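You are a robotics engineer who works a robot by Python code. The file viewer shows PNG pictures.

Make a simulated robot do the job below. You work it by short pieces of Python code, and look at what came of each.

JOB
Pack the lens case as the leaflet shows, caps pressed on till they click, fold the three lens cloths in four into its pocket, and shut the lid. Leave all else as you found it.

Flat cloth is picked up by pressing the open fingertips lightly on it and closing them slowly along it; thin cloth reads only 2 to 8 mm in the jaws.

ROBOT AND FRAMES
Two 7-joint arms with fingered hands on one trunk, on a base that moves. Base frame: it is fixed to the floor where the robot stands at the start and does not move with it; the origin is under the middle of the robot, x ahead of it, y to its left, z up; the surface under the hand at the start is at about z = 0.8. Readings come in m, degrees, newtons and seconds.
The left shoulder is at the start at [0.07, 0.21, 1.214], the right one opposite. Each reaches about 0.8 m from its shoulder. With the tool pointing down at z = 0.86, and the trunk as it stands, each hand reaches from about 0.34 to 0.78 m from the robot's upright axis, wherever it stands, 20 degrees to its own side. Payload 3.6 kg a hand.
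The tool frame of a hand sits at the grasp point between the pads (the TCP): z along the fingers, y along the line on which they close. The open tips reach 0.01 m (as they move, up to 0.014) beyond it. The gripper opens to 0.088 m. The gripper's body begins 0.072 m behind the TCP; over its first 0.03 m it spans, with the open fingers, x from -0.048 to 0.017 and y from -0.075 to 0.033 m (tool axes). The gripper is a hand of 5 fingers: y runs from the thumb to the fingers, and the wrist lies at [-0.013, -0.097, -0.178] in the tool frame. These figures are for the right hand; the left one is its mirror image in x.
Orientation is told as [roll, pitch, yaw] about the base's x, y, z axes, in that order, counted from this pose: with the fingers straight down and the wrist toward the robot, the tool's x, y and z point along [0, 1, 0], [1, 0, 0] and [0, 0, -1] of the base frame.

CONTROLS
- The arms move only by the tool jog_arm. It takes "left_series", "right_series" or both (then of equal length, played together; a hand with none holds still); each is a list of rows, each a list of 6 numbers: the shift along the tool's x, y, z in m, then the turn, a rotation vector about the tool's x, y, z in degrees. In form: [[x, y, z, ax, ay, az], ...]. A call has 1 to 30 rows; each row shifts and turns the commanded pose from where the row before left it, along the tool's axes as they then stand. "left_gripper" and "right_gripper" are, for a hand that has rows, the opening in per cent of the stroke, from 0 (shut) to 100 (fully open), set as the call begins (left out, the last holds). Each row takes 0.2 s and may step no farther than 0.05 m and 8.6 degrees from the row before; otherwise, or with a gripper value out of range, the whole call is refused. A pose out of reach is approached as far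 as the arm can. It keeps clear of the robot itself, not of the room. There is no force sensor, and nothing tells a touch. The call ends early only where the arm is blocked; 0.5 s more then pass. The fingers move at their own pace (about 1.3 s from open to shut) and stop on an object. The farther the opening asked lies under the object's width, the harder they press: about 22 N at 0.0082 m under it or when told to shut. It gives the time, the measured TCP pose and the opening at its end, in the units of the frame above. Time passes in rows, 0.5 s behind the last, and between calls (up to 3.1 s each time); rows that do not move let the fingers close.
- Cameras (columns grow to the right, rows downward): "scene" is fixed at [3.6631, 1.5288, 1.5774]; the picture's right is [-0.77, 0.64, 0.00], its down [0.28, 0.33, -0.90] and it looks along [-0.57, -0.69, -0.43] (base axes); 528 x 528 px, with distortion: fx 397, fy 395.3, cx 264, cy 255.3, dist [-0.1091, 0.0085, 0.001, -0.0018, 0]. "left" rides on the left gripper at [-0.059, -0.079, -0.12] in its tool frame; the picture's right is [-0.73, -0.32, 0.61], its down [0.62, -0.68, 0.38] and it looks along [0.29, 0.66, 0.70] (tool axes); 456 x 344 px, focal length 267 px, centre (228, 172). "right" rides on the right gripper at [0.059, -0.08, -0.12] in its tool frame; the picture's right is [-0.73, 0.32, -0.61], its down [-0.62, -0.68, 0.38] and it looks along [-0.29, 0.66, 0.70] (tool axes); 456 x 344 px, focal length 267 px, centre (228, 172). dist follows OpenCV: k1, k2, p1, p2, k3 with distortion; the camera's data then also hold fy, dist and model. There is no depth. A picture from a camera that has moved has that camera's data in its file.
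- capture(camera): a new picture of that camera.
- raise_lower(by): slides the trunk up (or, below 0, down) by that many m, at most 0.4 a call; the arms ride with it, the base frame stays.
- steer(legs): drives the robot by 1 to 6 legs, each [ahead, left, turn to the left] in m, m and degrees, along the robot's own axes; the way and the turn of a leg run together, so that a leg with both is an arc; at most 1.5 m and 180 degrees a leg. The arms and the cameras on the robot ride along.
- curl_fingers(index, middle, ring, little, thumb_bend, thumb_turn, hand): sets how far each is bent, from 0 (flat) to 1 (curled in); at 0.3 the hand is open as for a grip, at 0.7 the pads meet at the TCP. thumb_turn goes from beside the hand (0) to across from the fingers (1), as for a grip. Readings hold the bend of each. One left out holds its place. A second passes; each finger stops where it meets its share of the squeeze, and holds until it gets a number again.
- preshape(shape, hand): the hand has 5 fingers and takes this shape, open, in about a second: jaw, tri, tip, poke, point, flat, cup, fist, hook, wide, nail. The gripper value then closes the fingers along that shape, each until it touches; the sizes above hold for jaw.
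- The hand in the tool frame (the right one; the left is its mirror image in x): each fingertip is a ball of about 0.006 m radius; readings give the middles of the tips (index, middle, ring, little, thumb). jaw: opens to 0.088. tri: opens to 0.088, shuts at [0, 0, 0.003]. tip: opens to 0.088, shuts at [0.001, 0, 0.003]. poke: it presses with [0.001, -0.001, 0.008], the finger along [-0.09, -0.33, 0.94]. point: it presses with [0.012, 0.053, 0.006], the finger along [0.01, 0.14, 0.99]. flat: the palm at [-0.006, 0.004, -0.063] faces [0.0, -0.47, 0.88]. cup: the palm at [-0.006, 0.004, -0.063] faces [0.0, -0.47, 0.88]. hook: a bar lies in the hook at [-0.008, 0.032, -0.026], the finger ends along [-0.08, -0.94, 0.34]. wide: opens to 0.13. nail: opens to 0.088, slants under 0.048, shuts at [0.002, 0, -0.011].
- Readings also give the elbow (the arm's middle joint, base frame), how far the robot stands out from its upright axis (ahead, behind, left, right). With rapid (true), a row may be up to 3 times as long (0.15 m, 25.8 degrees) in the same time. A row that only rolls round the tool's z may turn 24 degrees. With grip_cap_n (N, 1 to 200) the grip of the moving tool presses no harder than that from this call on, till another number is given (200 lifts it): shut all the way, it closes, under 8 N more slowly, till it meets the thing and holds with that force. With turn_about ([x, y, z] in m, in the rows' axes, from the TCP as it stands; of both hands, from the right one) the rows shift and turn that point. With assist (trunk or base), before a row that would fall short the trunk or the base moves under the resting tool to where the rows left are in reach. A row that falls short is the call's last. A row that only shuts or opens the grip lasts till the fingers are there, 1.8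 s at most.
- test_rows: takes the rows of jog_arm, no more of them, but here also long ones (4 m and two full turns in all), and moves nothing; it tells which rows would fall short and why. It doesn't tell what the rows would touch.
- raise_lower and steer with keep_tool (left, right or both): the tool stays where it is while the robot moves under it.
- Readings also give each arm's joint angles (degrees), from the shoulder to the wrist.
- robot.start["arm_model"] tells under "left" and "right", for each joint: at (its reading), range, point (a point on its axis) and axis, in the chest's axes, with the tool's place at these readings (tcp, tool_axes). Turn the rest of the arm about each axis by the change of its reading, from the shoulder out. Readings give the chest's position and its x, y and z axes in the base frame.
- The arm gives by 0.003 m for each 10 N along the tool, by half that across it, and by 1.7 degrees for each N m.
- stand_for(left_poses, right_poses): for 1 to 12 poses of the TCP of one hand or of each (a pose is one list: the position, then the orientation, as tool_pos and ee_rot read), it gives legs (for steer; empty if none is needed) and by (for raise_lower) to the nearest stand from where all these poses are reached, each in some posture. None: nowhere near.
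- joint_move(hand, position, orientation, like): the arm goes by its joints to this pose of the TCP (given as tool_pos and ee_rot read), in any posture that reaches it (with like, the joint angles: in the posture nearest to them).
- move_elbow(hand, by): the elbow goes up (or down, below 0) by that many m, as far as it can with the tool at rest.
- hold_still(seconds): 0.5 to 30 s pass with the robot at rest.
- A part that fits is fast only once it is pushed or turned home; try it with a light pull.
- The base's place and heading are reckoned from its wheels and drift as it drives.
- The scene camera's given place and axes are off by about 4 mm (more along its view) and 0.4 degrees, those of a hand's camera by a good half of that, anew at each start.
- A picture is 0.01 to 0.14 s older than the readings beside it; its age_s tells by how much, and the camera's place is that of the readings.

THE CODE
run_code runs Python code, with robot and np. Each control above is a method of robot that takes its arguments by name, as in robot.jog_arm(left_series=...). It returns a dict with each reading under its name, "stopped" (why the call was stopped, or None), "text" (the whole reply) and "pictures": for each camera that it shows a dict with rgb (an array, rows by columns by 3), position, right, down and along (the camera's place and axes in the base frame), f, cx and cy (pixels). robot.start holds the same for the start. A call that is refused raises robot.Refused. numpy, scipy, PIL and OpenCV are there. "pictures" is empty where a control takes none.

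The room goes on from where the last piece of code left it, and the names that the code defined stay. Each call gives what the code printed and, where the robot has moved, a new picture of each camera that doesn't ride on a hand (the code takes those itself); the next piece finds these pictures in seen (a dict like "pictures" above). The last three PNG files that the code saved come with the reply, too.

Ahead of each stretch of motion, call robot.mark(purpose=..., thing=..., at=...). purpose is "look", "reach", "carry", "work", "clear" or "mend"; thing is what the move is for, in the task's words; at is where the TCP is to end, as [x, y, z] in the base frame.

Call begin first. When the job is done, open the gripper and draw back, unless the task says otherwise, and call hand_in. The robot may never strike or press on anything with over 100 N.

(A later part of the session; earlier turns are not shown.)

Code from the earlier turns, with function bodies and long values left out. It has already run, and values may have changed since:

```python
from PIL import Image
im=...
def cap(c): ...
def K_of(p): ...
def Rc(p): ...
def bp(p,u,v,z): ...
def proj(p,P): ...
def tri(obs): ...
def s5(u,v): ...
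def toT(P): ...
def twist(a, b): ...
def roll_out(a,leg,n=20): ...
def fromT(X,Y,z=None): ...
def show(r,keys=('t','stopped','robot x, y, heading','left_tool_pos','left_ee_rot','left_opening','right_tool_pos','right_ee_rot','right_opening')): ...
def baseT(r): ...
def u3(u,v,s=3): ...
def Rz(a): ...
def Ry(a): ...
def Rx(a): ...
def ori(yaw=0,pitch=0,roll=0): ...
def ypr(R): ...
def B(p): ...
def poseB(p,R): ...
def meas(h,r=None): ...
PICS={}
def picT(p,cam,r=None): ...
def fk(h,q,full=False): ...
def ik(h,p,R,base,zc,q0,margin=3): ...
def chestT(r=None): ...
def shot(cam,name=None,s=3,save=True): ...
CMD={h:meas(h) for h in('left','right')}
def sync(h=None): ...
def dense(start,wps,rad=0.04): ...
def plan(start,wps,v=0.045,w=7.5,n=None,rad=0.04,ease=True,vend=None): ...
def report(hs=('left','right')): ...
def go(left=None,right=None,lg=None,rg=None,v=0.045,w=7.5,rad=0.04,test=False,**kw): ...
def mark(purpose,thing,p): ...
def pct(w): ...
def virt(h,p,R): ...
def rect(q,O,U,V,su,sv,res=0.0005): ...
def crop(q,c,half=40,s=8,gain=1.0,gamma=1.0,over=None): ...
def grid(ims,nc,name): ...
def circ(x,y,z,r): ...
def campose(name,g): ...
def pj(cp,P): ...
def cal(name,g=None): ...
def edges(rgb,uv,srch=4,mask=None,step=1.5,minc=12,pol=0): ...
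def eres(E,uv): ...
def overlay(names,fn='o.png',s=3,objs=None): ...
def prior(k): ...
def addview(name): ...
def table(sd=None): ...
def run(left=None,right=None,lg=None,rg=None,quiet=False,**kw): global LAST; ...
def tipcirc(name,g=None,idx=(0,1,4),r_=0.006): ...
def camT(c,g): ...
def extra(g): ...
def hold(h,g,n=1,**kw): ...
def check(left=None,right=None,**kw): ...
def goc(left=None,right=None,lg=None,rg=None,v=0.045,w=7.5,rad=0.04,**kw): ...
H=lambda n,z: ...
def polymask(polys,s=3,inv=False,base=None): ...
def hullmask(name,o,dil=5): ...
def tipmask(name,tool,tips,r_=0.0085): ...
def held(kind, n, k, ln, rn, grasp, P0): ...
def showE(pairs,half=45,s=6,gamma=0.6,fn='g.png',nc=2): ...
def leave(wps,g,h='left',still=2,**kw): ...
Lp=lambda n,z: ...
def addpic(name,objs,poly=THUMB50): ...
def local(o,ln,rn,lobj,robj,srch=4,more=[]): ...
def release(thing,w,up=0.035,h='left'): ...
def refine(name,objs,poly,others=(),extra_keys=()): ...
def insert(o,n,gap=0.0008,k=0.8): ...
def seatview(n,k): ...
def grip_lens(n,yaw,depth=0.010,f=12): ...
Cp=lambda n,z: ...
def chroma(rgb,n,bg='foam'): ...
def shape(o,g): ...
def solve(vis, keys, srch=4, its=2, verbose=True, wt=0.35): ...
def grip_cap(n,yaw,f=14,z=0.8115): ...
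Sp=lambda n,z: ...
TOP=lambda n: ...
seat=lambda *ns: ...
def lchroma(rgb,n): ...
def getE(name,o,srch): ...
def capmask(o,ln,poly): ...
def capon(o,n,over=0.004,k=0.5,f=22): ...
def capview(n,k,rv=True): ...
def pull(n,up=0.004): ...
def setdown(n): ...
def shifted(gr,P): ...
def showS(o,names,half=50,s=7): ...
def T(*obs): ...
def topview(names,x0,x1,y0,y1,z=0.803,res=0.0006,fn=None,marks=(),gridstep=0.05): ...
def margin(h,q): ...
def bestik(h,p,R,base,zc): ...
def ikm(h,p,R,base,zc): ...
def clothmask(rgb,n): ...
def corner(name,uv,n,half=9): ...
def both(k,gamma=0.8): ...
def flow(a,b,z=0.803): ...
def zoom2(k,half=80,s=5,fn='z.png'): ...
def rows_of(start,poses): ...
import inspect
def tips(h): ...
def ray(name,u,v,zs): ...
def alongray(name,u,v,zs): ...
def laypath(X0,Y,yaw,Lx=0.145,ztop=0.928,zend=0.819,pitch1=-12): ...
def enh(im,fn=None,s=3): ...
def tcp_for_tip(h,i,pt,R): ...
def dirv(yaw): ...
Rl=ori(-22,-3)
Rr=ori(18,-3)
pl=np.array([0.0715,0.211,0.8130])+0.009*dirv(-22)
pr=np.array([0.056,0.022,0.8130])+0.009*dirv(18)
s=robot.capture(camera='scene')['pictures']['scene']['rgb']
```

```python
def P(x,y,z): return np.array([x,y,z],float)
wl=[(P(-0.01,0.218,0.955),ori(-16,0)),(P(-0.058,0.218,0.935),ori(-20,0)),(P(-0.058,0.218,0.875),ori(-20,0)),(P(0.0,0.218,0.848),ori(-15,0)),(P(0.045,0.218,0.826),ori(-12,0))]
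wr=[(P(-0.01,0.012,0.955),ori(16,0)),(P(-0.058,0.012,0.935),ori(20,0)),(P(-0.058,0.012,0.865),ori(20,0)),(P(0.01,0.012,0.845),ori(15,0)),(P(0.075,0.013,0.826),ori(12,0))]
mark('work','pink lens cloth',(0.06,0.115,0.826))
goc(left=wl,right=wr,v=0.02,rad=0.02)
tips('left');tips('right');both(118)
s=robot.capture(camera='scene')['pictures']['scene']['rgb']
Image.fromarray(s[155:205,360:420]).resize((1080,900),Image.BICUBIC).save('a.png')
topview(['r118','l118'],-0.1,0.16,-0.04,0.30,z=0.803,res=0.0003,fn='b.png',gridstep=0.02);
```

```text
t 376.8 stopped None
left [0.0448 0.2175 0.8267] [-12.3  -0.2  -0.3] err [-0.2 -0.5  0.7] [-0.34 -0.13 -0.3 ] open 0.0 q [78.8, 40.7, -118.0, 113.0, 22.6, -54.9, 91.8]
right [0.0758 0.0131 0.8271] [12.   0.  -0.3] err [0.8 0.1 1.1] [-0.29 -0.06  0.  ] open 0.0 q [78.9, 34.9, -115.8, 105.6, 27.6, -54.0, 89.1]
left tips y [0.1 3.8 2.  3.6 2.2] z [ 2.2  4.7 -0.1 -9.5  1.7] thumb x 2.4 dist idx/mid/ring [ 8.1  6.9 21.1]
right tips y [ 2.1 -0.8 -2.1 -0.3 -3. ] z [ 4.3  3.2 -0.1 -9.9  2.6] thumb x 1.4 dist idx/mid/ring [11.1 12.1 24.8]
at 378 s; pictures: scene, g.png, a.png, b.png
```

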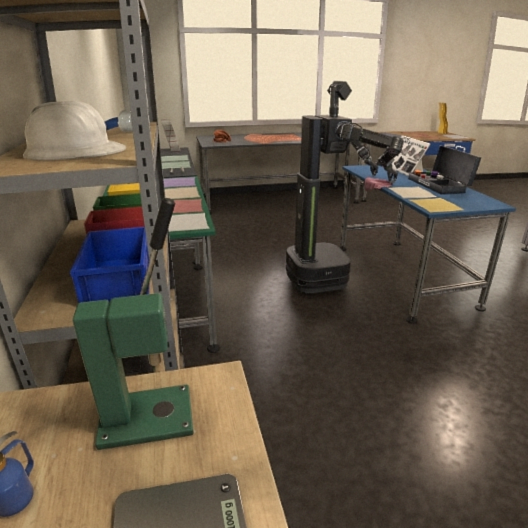

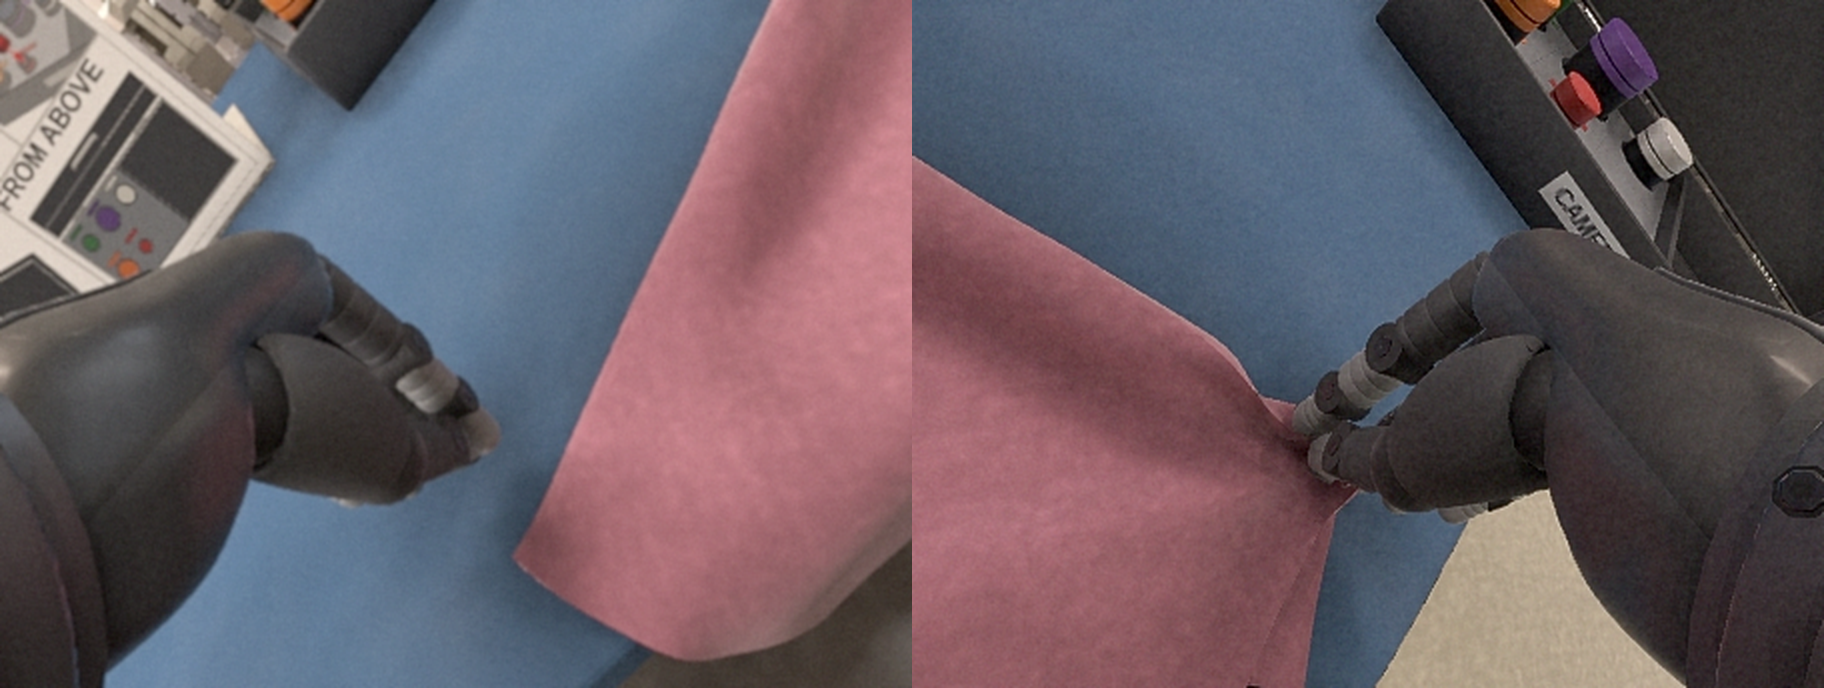

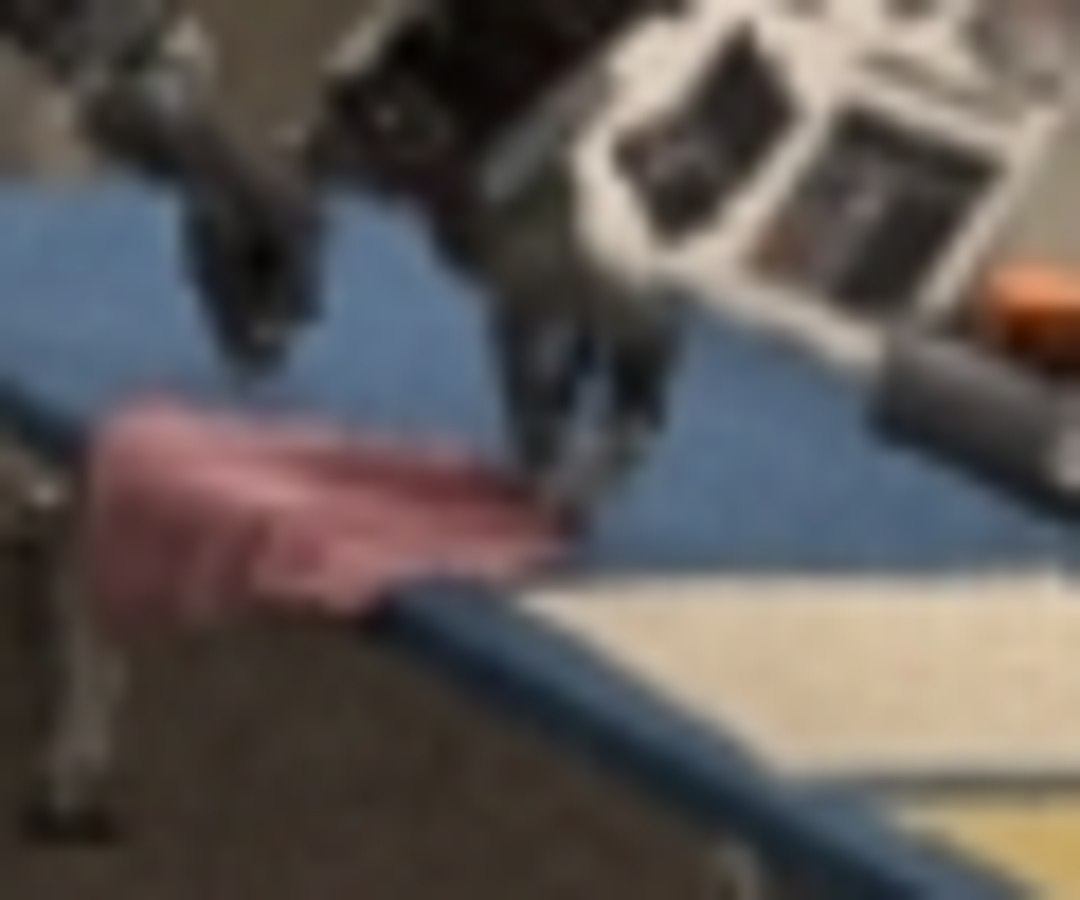

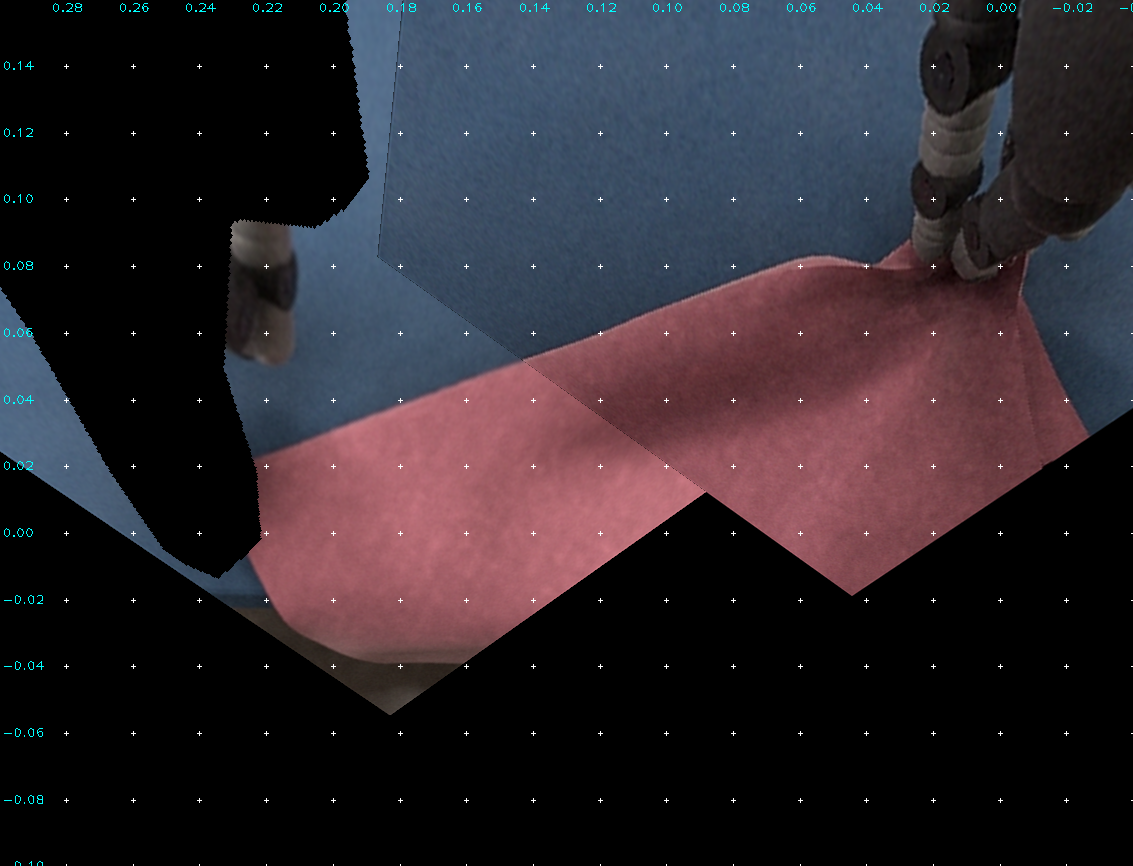

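```python
report()
both(119)
s=shot('scene','s119',False)
from PIL import Image
im=Image.fromarray(PICS['s119']['rgb'][125:235,345:495]).resize((1050,770),Image.LANCZOS); im.save('s.png')
import inspect
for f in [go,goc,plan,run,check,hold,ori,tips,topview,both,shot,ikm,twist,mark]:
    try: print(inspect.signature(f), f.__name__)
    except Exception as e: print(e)
```

```text
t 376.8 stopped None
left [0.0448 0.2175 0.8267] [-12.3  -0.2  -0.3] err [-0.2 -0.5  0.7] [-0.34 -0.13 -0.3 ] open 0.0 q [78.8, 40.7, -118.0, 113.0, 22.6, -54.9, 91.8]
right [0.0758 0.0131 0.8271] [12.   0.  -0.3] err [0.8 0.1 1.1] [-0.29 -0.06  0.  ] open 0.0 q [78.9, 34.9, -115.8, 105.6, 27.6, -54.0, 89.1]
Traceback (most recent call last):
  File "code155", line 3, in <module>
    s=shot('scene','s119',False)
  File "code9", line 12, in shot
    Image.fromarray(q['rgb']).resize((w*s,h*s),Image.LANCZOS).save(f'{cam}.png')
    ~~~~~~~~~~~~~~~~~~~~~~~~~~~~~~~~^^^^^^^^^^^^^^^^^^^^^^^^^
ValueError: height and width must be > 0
at 381 s; pictures: g.png
```

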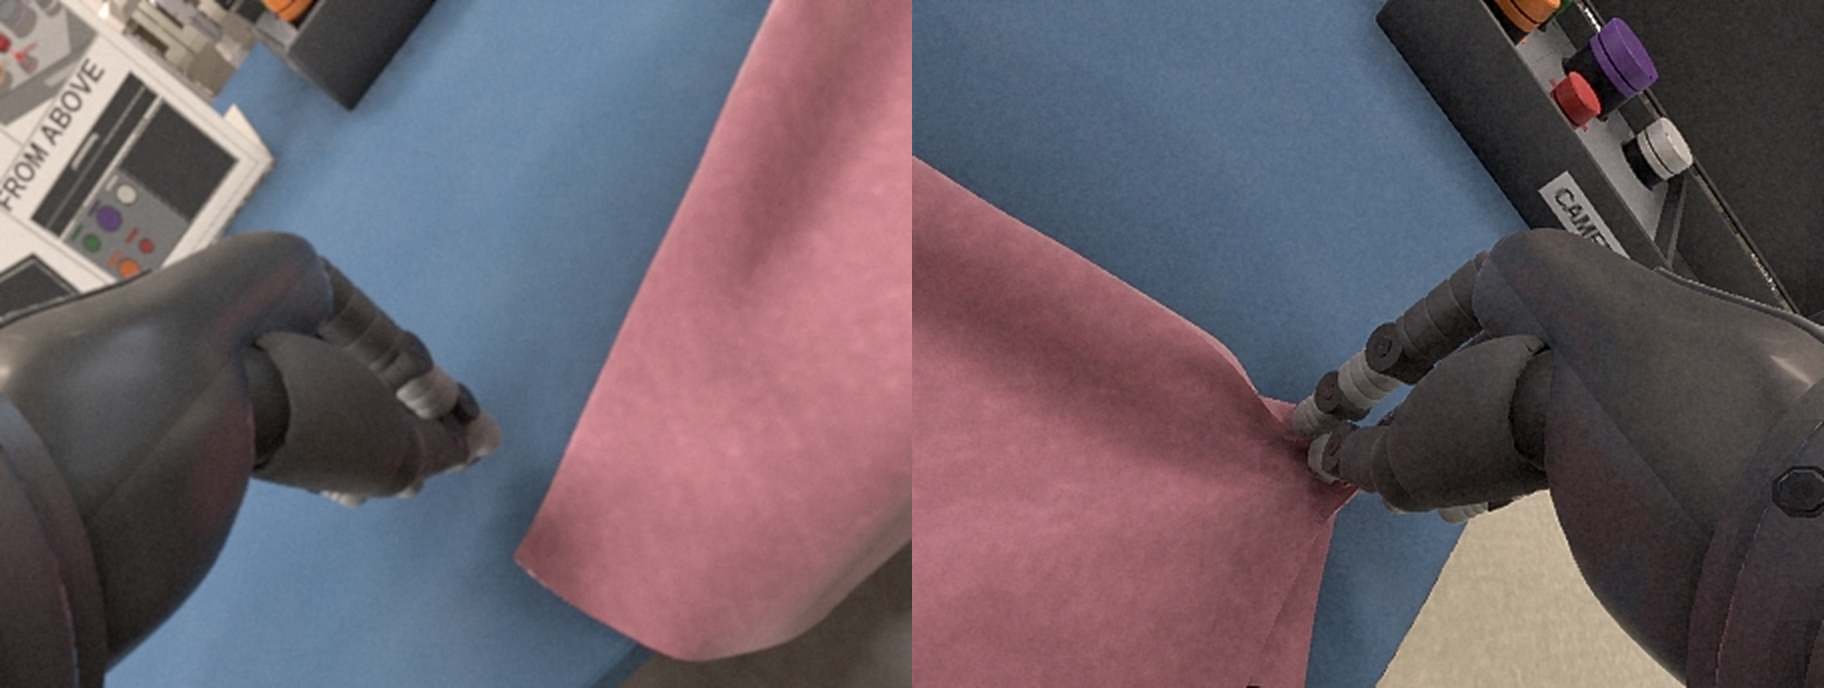

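```python
import inspect
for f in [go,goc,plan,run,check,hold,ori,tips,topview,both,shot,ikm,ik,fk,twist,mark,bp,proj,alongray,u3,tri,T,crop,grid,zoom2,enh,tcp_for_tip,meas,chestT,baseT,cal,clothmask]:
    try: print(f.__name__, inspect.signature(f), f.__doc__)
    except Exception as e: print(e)
s=shot('scene','s119',1)
from PIL import Image
im=Image.fromarray(PICS['s119']['rgb'][125:235,345:495]).resize((1050,770),Image.LANCZOS); im.save('s.png')
print(list(PICS.keys())[-10:])
```

```text
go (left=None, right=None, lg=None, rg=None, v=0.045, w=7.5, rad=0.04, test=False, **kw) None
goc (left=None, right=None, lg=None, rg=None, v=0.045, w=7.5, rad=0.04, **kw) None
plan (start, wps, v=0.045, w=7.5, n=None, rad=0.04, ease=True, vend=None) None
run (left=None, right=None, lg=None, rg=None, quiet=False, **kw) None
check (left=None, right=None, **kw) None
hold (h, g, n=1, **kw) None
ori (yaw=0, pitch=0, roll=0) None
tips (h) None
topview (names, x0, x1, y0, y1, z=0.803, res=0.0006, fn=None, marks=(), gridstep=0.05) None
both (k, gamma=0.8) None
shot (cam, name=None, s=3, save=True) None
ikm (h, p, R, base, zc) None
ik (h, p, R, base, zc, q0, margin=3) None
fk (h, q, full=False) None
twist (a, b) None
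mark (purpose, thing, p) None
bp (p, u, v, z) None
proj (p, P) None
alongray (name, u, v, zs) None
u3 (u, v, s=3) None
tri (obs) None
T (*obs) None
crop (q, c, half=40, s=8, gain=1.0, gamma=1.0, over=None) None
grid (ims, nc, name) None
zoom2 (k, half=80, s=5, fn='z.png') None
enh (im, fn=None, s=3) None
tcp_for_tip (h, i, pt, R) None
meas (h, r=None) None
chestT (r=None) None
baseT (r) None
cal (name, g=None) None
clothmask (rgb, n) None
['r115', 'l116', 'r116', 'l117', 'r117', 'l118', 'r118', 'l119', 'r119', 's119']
at 383 s; pictures: scene.png, s.png
```

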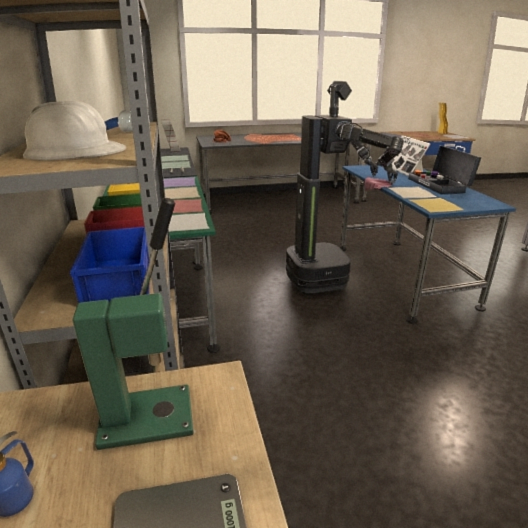

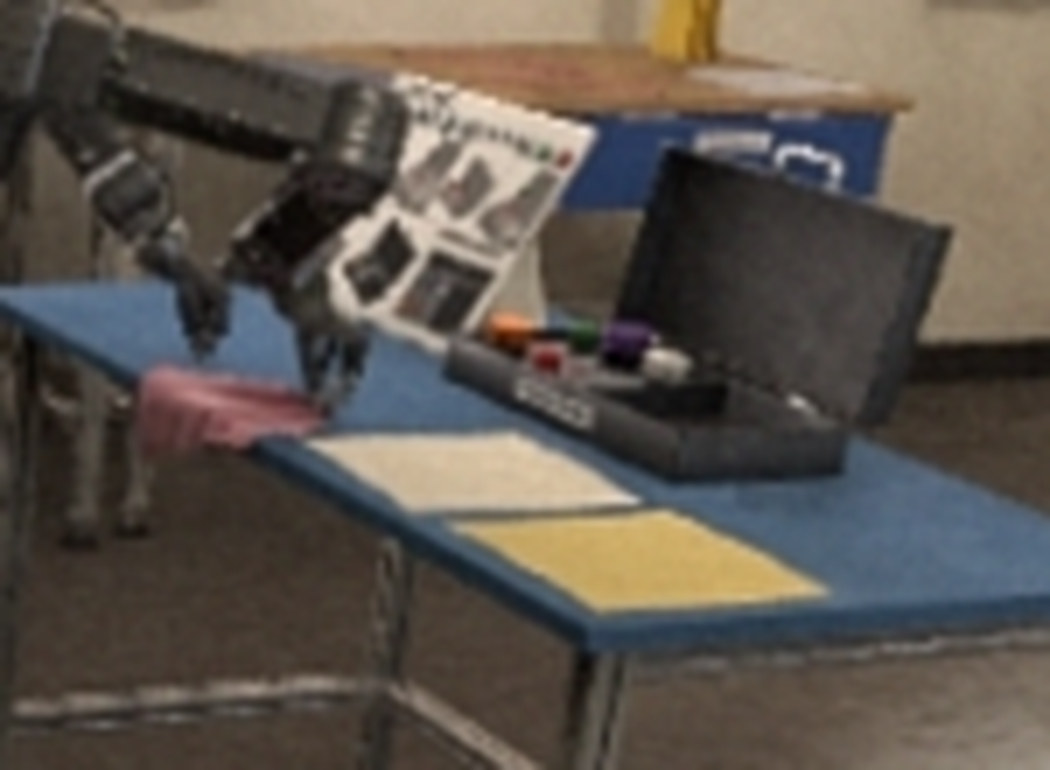

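```python
for z in (0.803,0.808,0.813):
    print(z,[np.round(bp(PICS['l119'],u/2,v/2,z),4) for u,v in [(516,556),(580,420),(680,200),(772,2),(640,645)]])
    print(z,[np.round(bp(PICS['r119'],(u-912)/2,v/2,z),4) for u,v in [(914,158),(1100,268),(1220,340),(1335,520),(1305,686),(1250,686)]])
print(tips('right'),tips('left'))
topview(['l119'],-0.08,0.2,-0.05,0.3,z=0.806,res=0.0005,fn='t1.png')
topview(['r119'],-0.08,0.2,-0.05,0.3,z=0.806,res=0.0005,fn='t2.png')
```

```text
0.803 [array([0.0243, 0.2361, 0.803 ]), array([0.0392, 0.1941, 0.803 ]), array([0.0665, 0.1212, 0.803 ]), array([0.093 , 0.0482, 0.803 ]), array([-0.0139,  0.2224,  0.803 ])]
0.803 [array([0.0508, 0.1429, 0.803 ]), array([0.068 , 0.0979, 0.803 ]), array([0.0817, 0.0612, 0.803 ]), array([ 0.0686, -0.0045,  0.803 ]), array([ 0.0286, -0.0236,  0.803 ]), array([ 0.0196, -0.0101,  0.803 ])]
0.808 [array([0.0219, 0.2341, 0.808 ]), array([0.0363, 0.1936, 0.808 ]), array([0.0626, 0.1232, 0.808 ]), array([0.0882, 0.0527, 0.808 ]), array([-0.015 ,  0.2209,  0.808 ])]
0.808 [array([0.0485, 0.1399, 0.808 ]), array([0.0651, 0.0964, 0.808 ]), array([0.0783, 0.061 , 0.808 ]), array([ 0.0657, -0.0024,  0.808 ]), array([ 0.0271, -0.0208,  0.808 ]), array([ 0.0184, -0.0079,  0.808 ])]
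0.813 [array([0.0194, 0.2321, 0.813 ]), array([0.0334, 0.193 , 0.813 ]), array([0.0587, 0.1251, 0.813 ]), array([0.0834, 0.0572, 0.813 ]), array([-0.0161,  0.2193,  0.813 ])]
0.813 [array([0.0462, 0.1368, 0.813 ]), array([0.0622, 0.0949, 0.813 ]), array([0.075 , 0.0608, 0.813 ]), array([ 0.0628, -0.0003,  0.813 ]), array([ 0.0256, -0.0181,  0.813 ]), array([ 0.0172, -0.0056,  0.813 ])]
right tips y [ 2.1 -0.8 -2.1 -0.3 -3. ] z [ 4.3  3.2 -0.1 -9.9  2.6] thumb x 1.4 dist idx/mid/ring [11.1 12.1 24.8]
left tips y [0.1 3.8 2.  3.6 2.2] z [ 2.2  4.7 -0.1 -9.5  1.7] thumb x 2.4 dist idx/mid/ring [ 8.1  6.9 21.1]
None None
at 383 s; pictures: t1.png, t2.png
```

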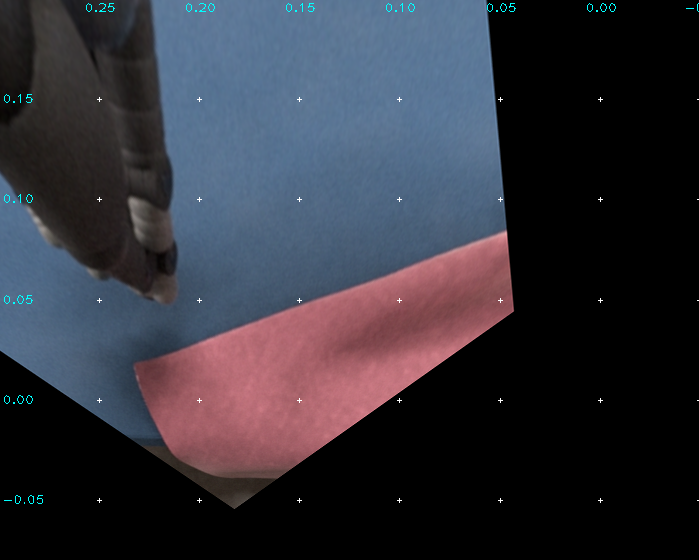

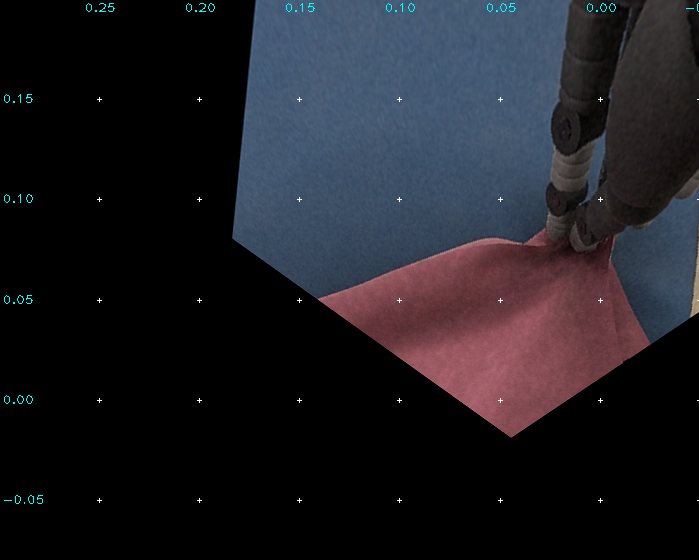

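```python
pin0=np.array([0.030,0.184]); r0=np.array([0.075,0.013])-pin0
def rot2(v,a):
    a=np.radians(a); c,s=np.cos(a),np.sin(a); return np.array([c*v[0]-s*v[1],s*v[0]+c*v[1]])
Lw=[];Rw=[]
for a in np.linspace(0,72,10)[1:]:
    f=np.clip((a-30)/42,0,1)
    pin=pin0+np.array([-0.025,0])*f
    pr=pin+rot2(r0,a)*0.995
    Lw.append((P(pin[0],pin[1],0.8095),ori(-55+a)))
    Rw.append((P(pr[0],pr[1],0.822),ori(12+a*0.9)))
print(Rw[-1][0],Lw[-1][0])
L0=[(P(0.031,0.186,0.825),ori(-55)),(P(pin0[0],pin0[1],0.8095),ori(-55))]
print(check(left=L0+Lw,right=[CMD['right']]*2+Rw))
```

```text
[0.1807 0.174  0.822 ] [0.005  0.184  0.8095]
True
at 385 s; pictures: scene
```

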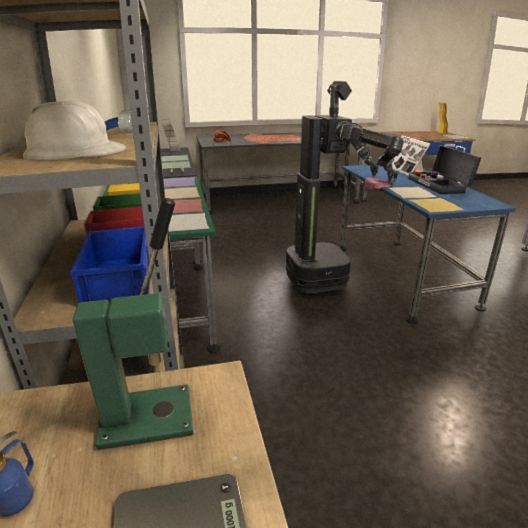

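```python
mark('reach','pink cloth',P(pin0[0],pin0[1],0.8095))
go(left=L0,v=0.02,w=7.5,rad=0.008)
def swing(a):
    f=np.clip((a-30)/42,0,1)
    pin=pin0+np.array([-0.025,0])*f
    pr=pin+rot2(r0,a)*0.995
    return (P(pin[0],pin[1],0.8095),ori(-55+a)),(P(pr[0],pr[1],0.824),ori(12+a*0.9))
As=[2,6,10.5,15,19.5,24,28.5,33,37,40]
S=[swing(a) for a in As]
mark('work','pink cloth',S[-1][1][0])
run(left=[s[0] for s in S],right=[s[1] for s in S])
tips('left');tips('right')
both(120)
```

```text
t 386.8 stopped None
left [0.0306 0.1841 0.8108] [-54.9  -0.3   0. ] err [0.6 0.1 1.3] [-0.25 -0.17  0.1 ] open 0.0 q [88.9, 34.4, -133.3, 104.7, 29.3, -18.1, 61.5]
t 389.4 stopped None
left [0.0241 0.184  0.8109] [-15.1  -0.1  -0.2] err [ 0.  -0.   1.4] [-0.22 -0.04 -0.1 ] open 0.0 q [73.3, 36.7, -115.1, 113.1, 19.3, -58.6, 91.6]
right [0.1695 0.0818 0.8246] [47.9  0.  -0.2] err [ 1.8 -0.7  0.6] [-0.13 -0.15 -0.1 ] open 0.0 q [84.4, 16.4, -123.9, 69.0, 90.1, -18.1, 10.7]
left tips y [-2.   4.1 -2.3 -0.5  3.6] z [  2.4   4.4  -0.1 -10.3   1.4] thumb x 2.4 dist idx/mid/ring [ 9.   7.8 22.2]
right tips y [ 1.7 -0.8 -2.1 -0.3 -3. ] z [ 2.7  3.8 -0.1 -9.9  2.6] thumb x 1.4 dist idx/mid/ring [11.3 13.1 24.8]
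at 390 s; pictures: scene, g.png
```

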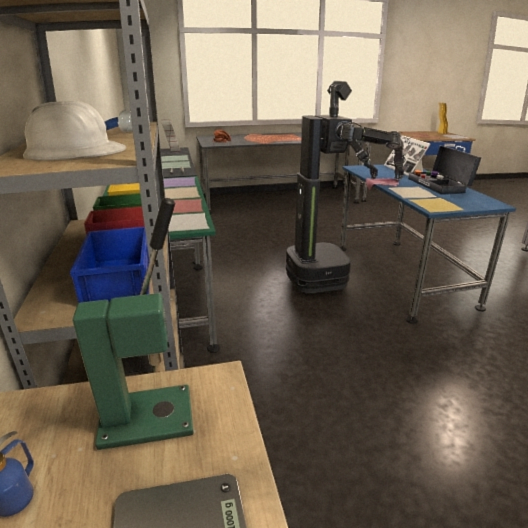

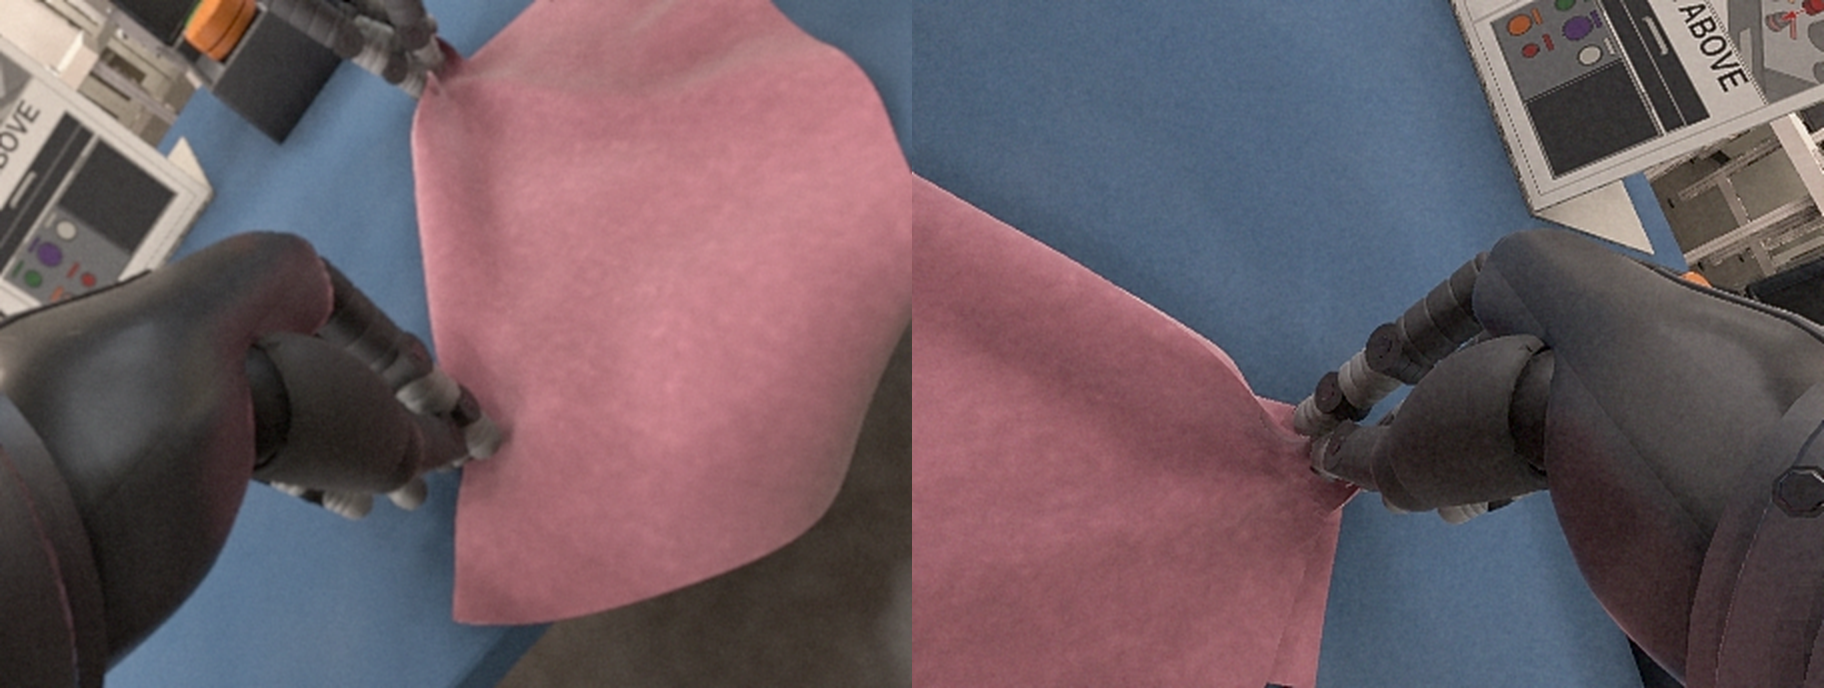

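```python
As=[42,46,50.5,55,59.5,64,68,71,72]
S=[swing(a) for a in As]
mark('work','pink cloth',S[-1][1][0])
run(left=[s[0] for s in S],right=[s[1] for s in S])
tips('left');tips('right')
both(121)
topview(['l121'],-0.1,0.25,-0.05,0.3,z=0.806,res=0.0005,fn='t1.png')
topview(['r121'],-0.1,0.25,-0.05,0.3,z=0.806,res=0.0005,fn='t2.png')
```

```text
t 392.1 stopped None
left [0.0046 0.1845 0.8108] [17.1 -0.1  0.1] err [-0.4  0.5  1.3] [ 0.12 -0.07  0.1 ] open 0.0 q [79.3, 23.7, -123.8, 113.5, 29.8, -81.3, 128.2]
right [0.1827 0.1746 0.8245] [76.5  0.1 -0.1] err [2.  0.6 0.5] [-0.12 -0.07 -0.3 ] open 0.0 q [69.1, -6.6, -93.6, 23.2, 117.0, -47.8, -63.2]
left tips y [-2.   4.1 -2.3 -0.5  3.6] z [  2.4   4.4  -0.1 -10.3   1.4] thumb x 2.4 dist idx/mid/ring [ 9.   7.8 22.2]
right tips y [ 1.7  0.6 -2.1 -0.3 -1.8] z [ 2.7  4.1 -0.1 -9.9  2.2] thumb x 0.2 dist idx/mid/ring [12.  11.4 23.5]
at 392 s; pictures: scene, g.png, t1.png, t2.png
```

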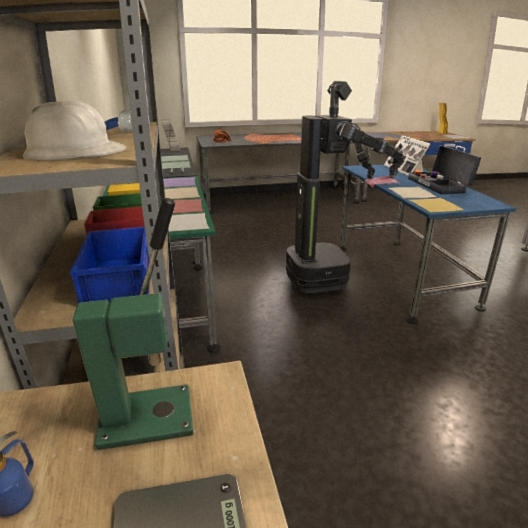

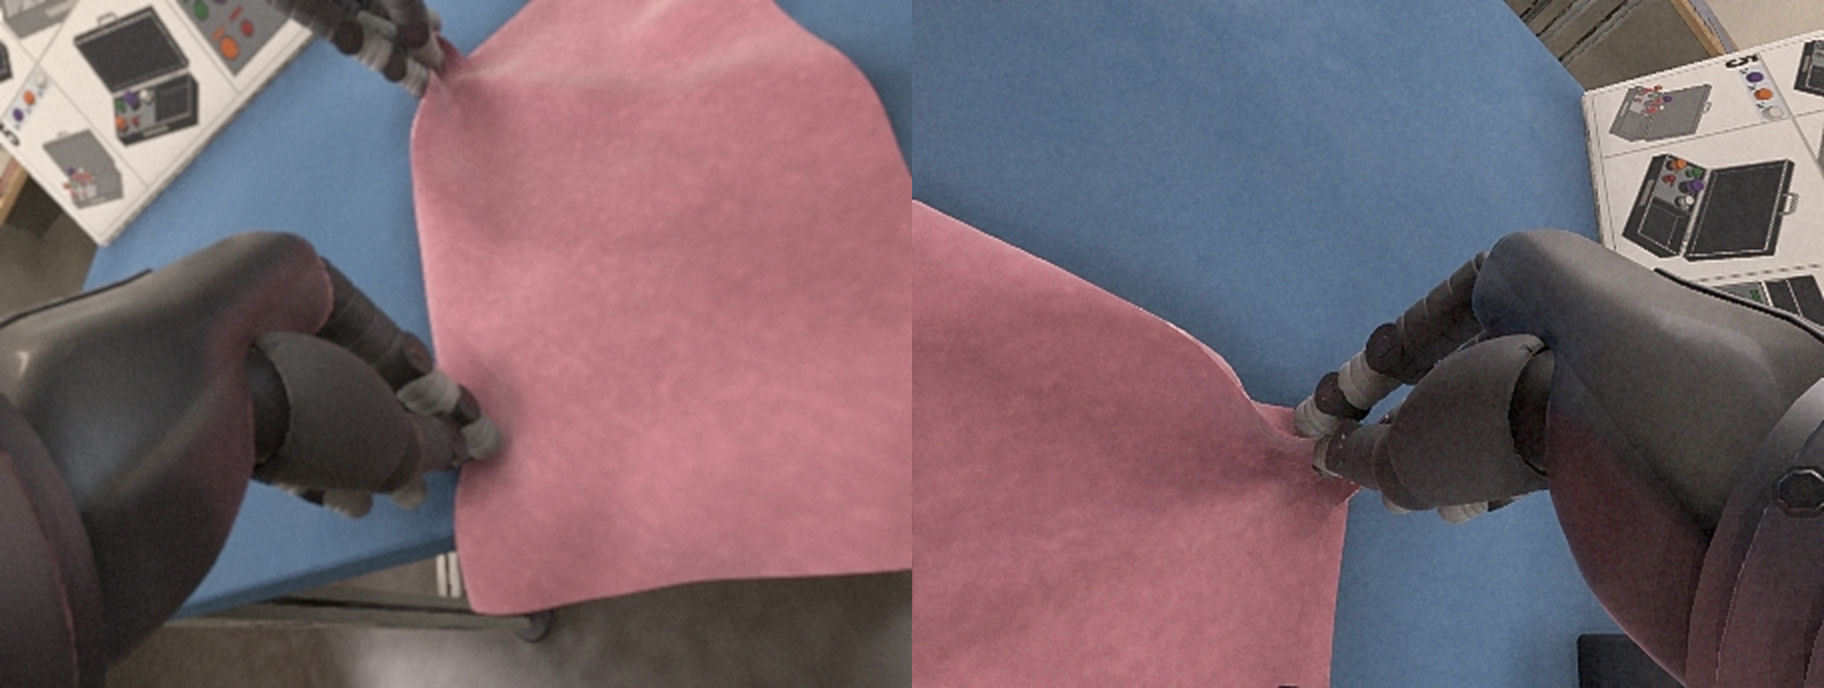

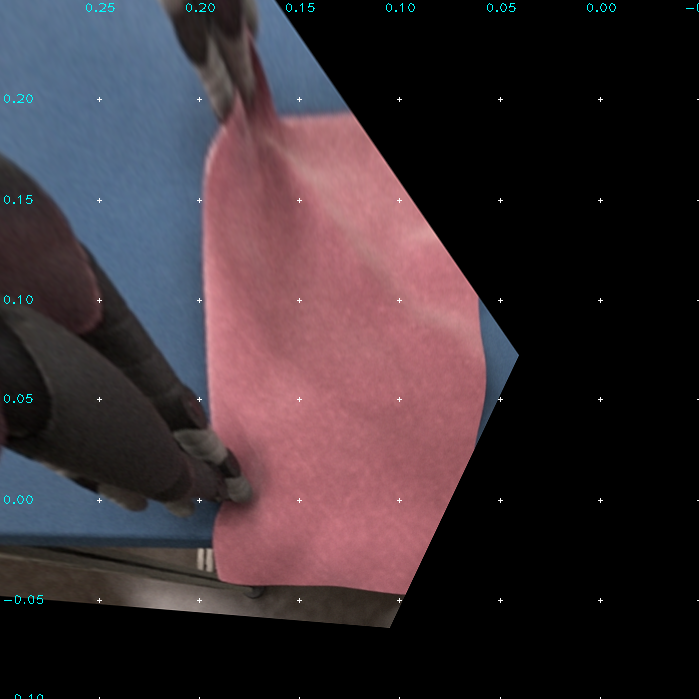

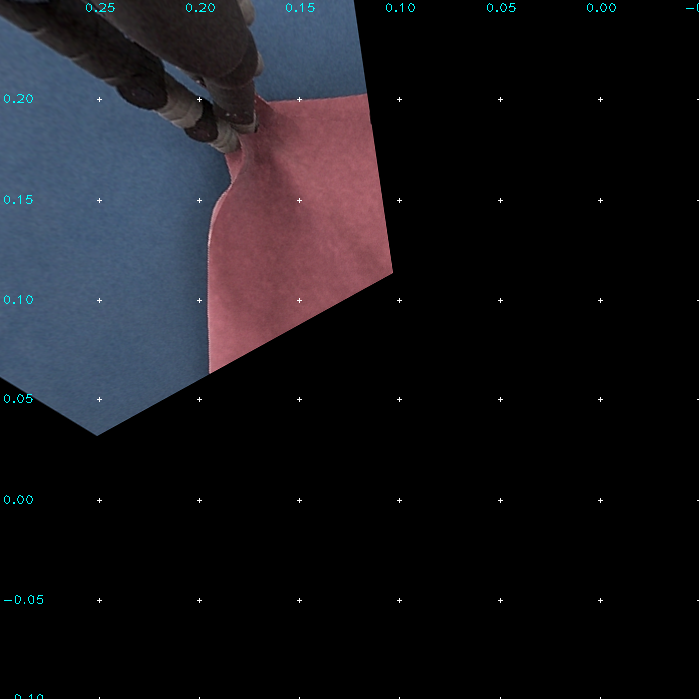

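```python
mark('clear','pink cloth',P(0.165,0.09,0.87))
pR,RR=CMD['right']
go(right=[(pR+np.array([0,0.004,-0.003]),RR)],rg=28,v=0.002)
go(left=[(P(0.005,0.184,0.83),ori(12)),(P(0.0,0.175,0.88),ori(-10))],right=[(P(0.183,0.182,0.845),ori(72)),(P(0.165,0.09,0.875),ori(40))],v=0.025,rad=0.015)
both(122)
topview(['l122'],-0.1,0.25,-0.05,0.3,z=0.804,res=0.0005,fn='t1.png')
topview(['r122'],-0.1,0.25,-0.05,0.3,z=0.804,res=0.0005,fn='t2.png')
```

```text
t 394.4 stopped None
right [0.183  0.1785 0.8212] [76.9  0.1 -0.1] err [2.4 0.5 0.2] [-0.12 -0.07  0.1 ] open 0.025 q [68.3, -12.9, -91.5, 10.7, 119.5, -51.1, -70.7]
t 397.3 stopped None
left [-0.0003  0.1748  0.8804] [-9.8 -0.3  0. ] err [-0.3 -0.2  0.4] [-0.05 -0.3   0.2 ] open 0.0 q [93.5, 31.1, -126.9, 126.0, 28.5, -66.5, 108.7]
right [0.1647 0.0893 0.8753] [40.  -0.3 -0.3] err [-0.3 -0.7  0.3] [-0.04 -0.42 -0.  ] open 0.025 q [91.8, 18.4, -123.6, 79.8, 70.1, -24.6, 40.9]
at 398 s; pictures: scene, g.png, t1.png, t2.png
```

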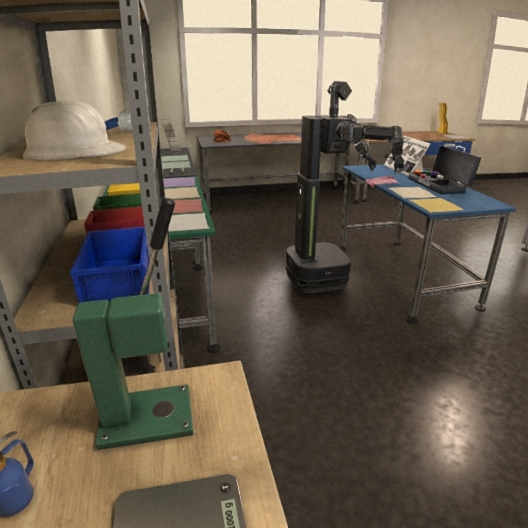

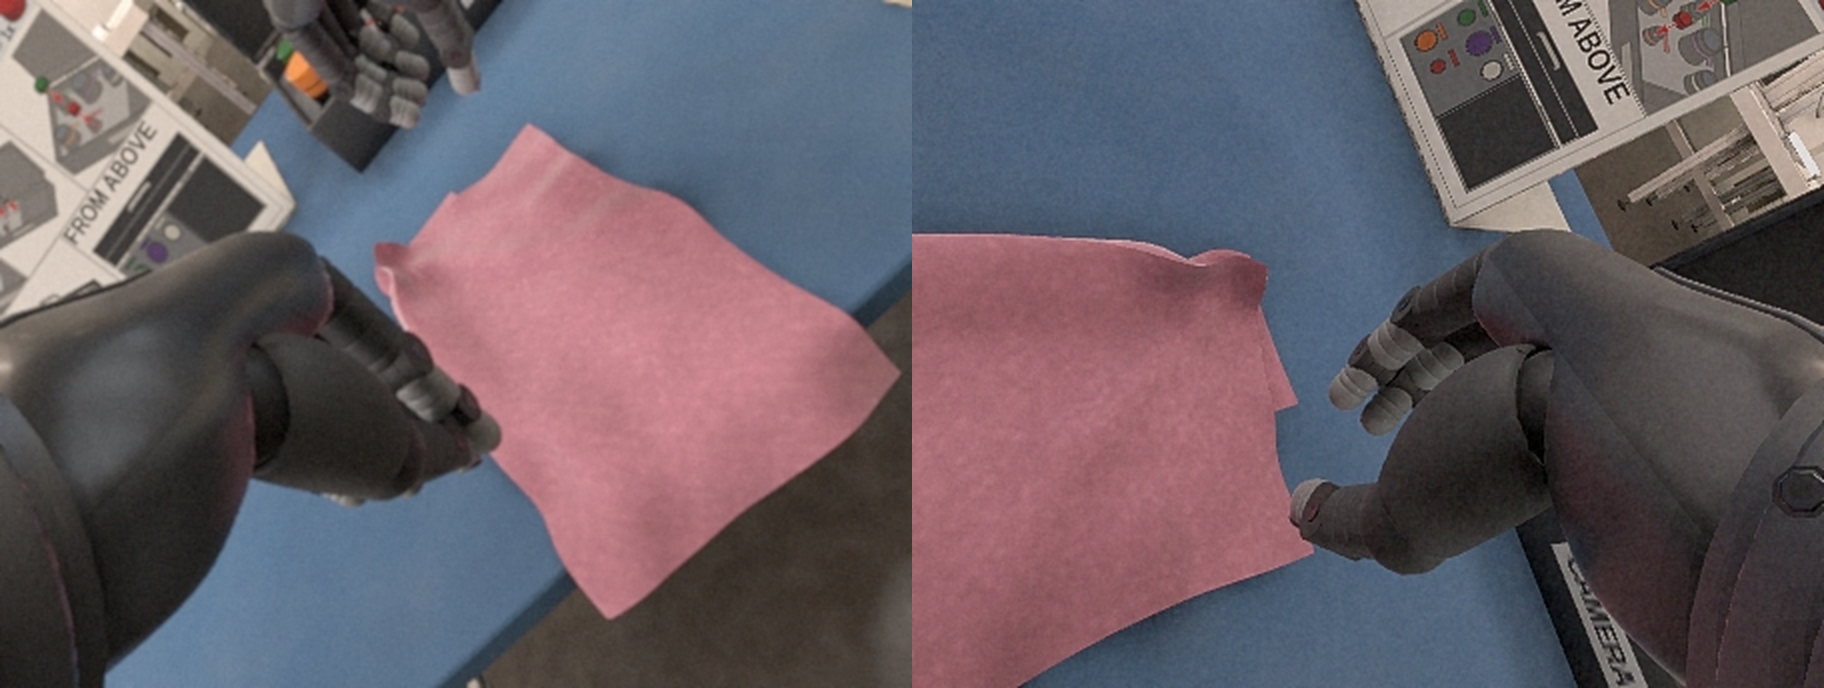

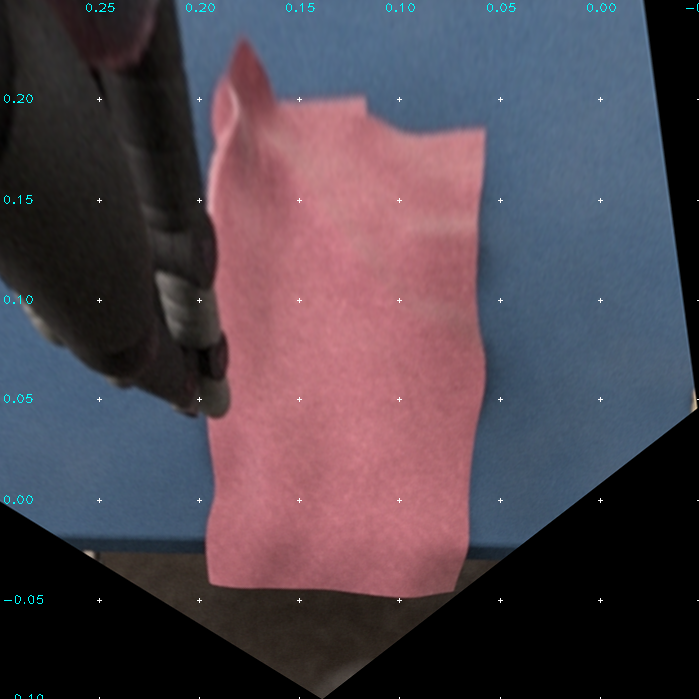

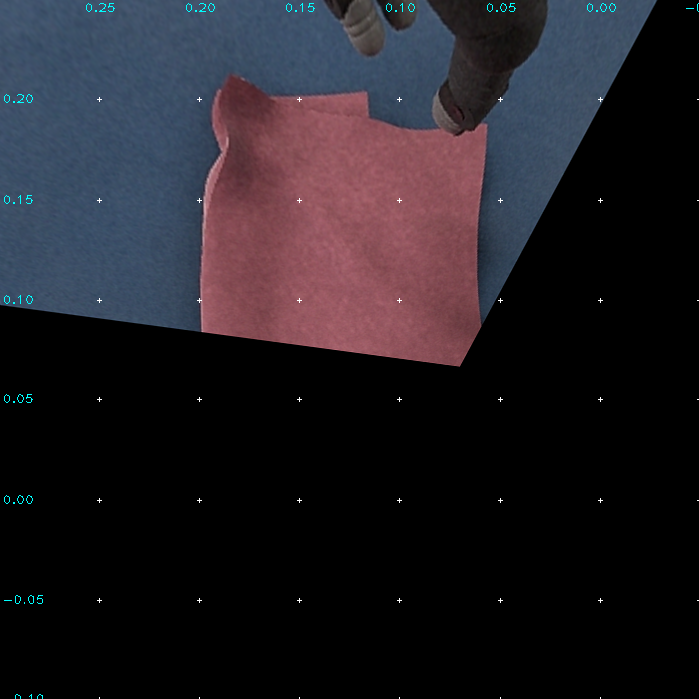

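```python
La=[(P(0.002,0.150,0.83),ori(-30)),(P(0.002,0.150,0.8097),ori(-30))]
Ra=[(P(0.160,0.140,0.835),ori(62)),(P(0.160,0.141,0.8100),ori(62))]
Lb=[(P(0.003,0.176,0.8097),ori(-22))]; Rb=[(P(0.163,0.195,0.8100),ori(70))]
ok=check(left=La+Lb,right=Ra+Rb); print(ok)
if ok:
    mark('reach','pink cloth',Ra[-1][0])
    go(left=La,right=Ra,rg=0,v=0.016,rad=0.012)
    mark('work','pink cloth',Rb[-1][0])
    go(left=Lb,right=Rb,v=0.010)
    both(123)
    topview(['l123'],-0.1,0.25,-0.05,0.3,z=0.804,res=0.0005,fn='t1.png')
    topview(['r123'],-0.1,0.25,-0.05,0.3,z=0.804,res=0.0005,fn='t2.png')
```

```text
True
t 401.7 stopped None
left [0.0024 0.1494 0.8118] [-30.   -0.5  -0.2] err [ 0.4 -0.6  2.1] [-0.42 -0.33 -0.  ] open 0.0 q [81.3, 30.8, -125.7, 114.1, 17.3, -49.3, 91.9]
right [0.1599 0.1408 0.8108] [61.9 -0.1 -0.2] err [-0.1 -0.2  0.8] [-0.01 -0.22 -0.1 ] open 0.0 q [74.0, 10.0, -108.6, 57.0, 102.2, -27.8, -22.5]
t 403.6 stopped None
left [0.0031 0.1751 0.8116] [-22.3  -0.3  -0.1] err [ 0.1 -0.9  1.9] [-0.21 -0.24 -0.3 ] open 0.0 q [79.7, 34.4, -124.3, 116.1, 16.7, -54.4, 95.3]
right [0.1629 0.1942 0.8109] [70.  -0.2 -0.3] err [-0.1 -0.8  0.9] [ 0.09 -0.35 -0.  ] open 0.0 q [69.0, -1.5, -99.1, 39.4, 108.0, -36.9, -42.2]
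at 404 s; pictures: scene, g.png, t1.png, t2.png
```

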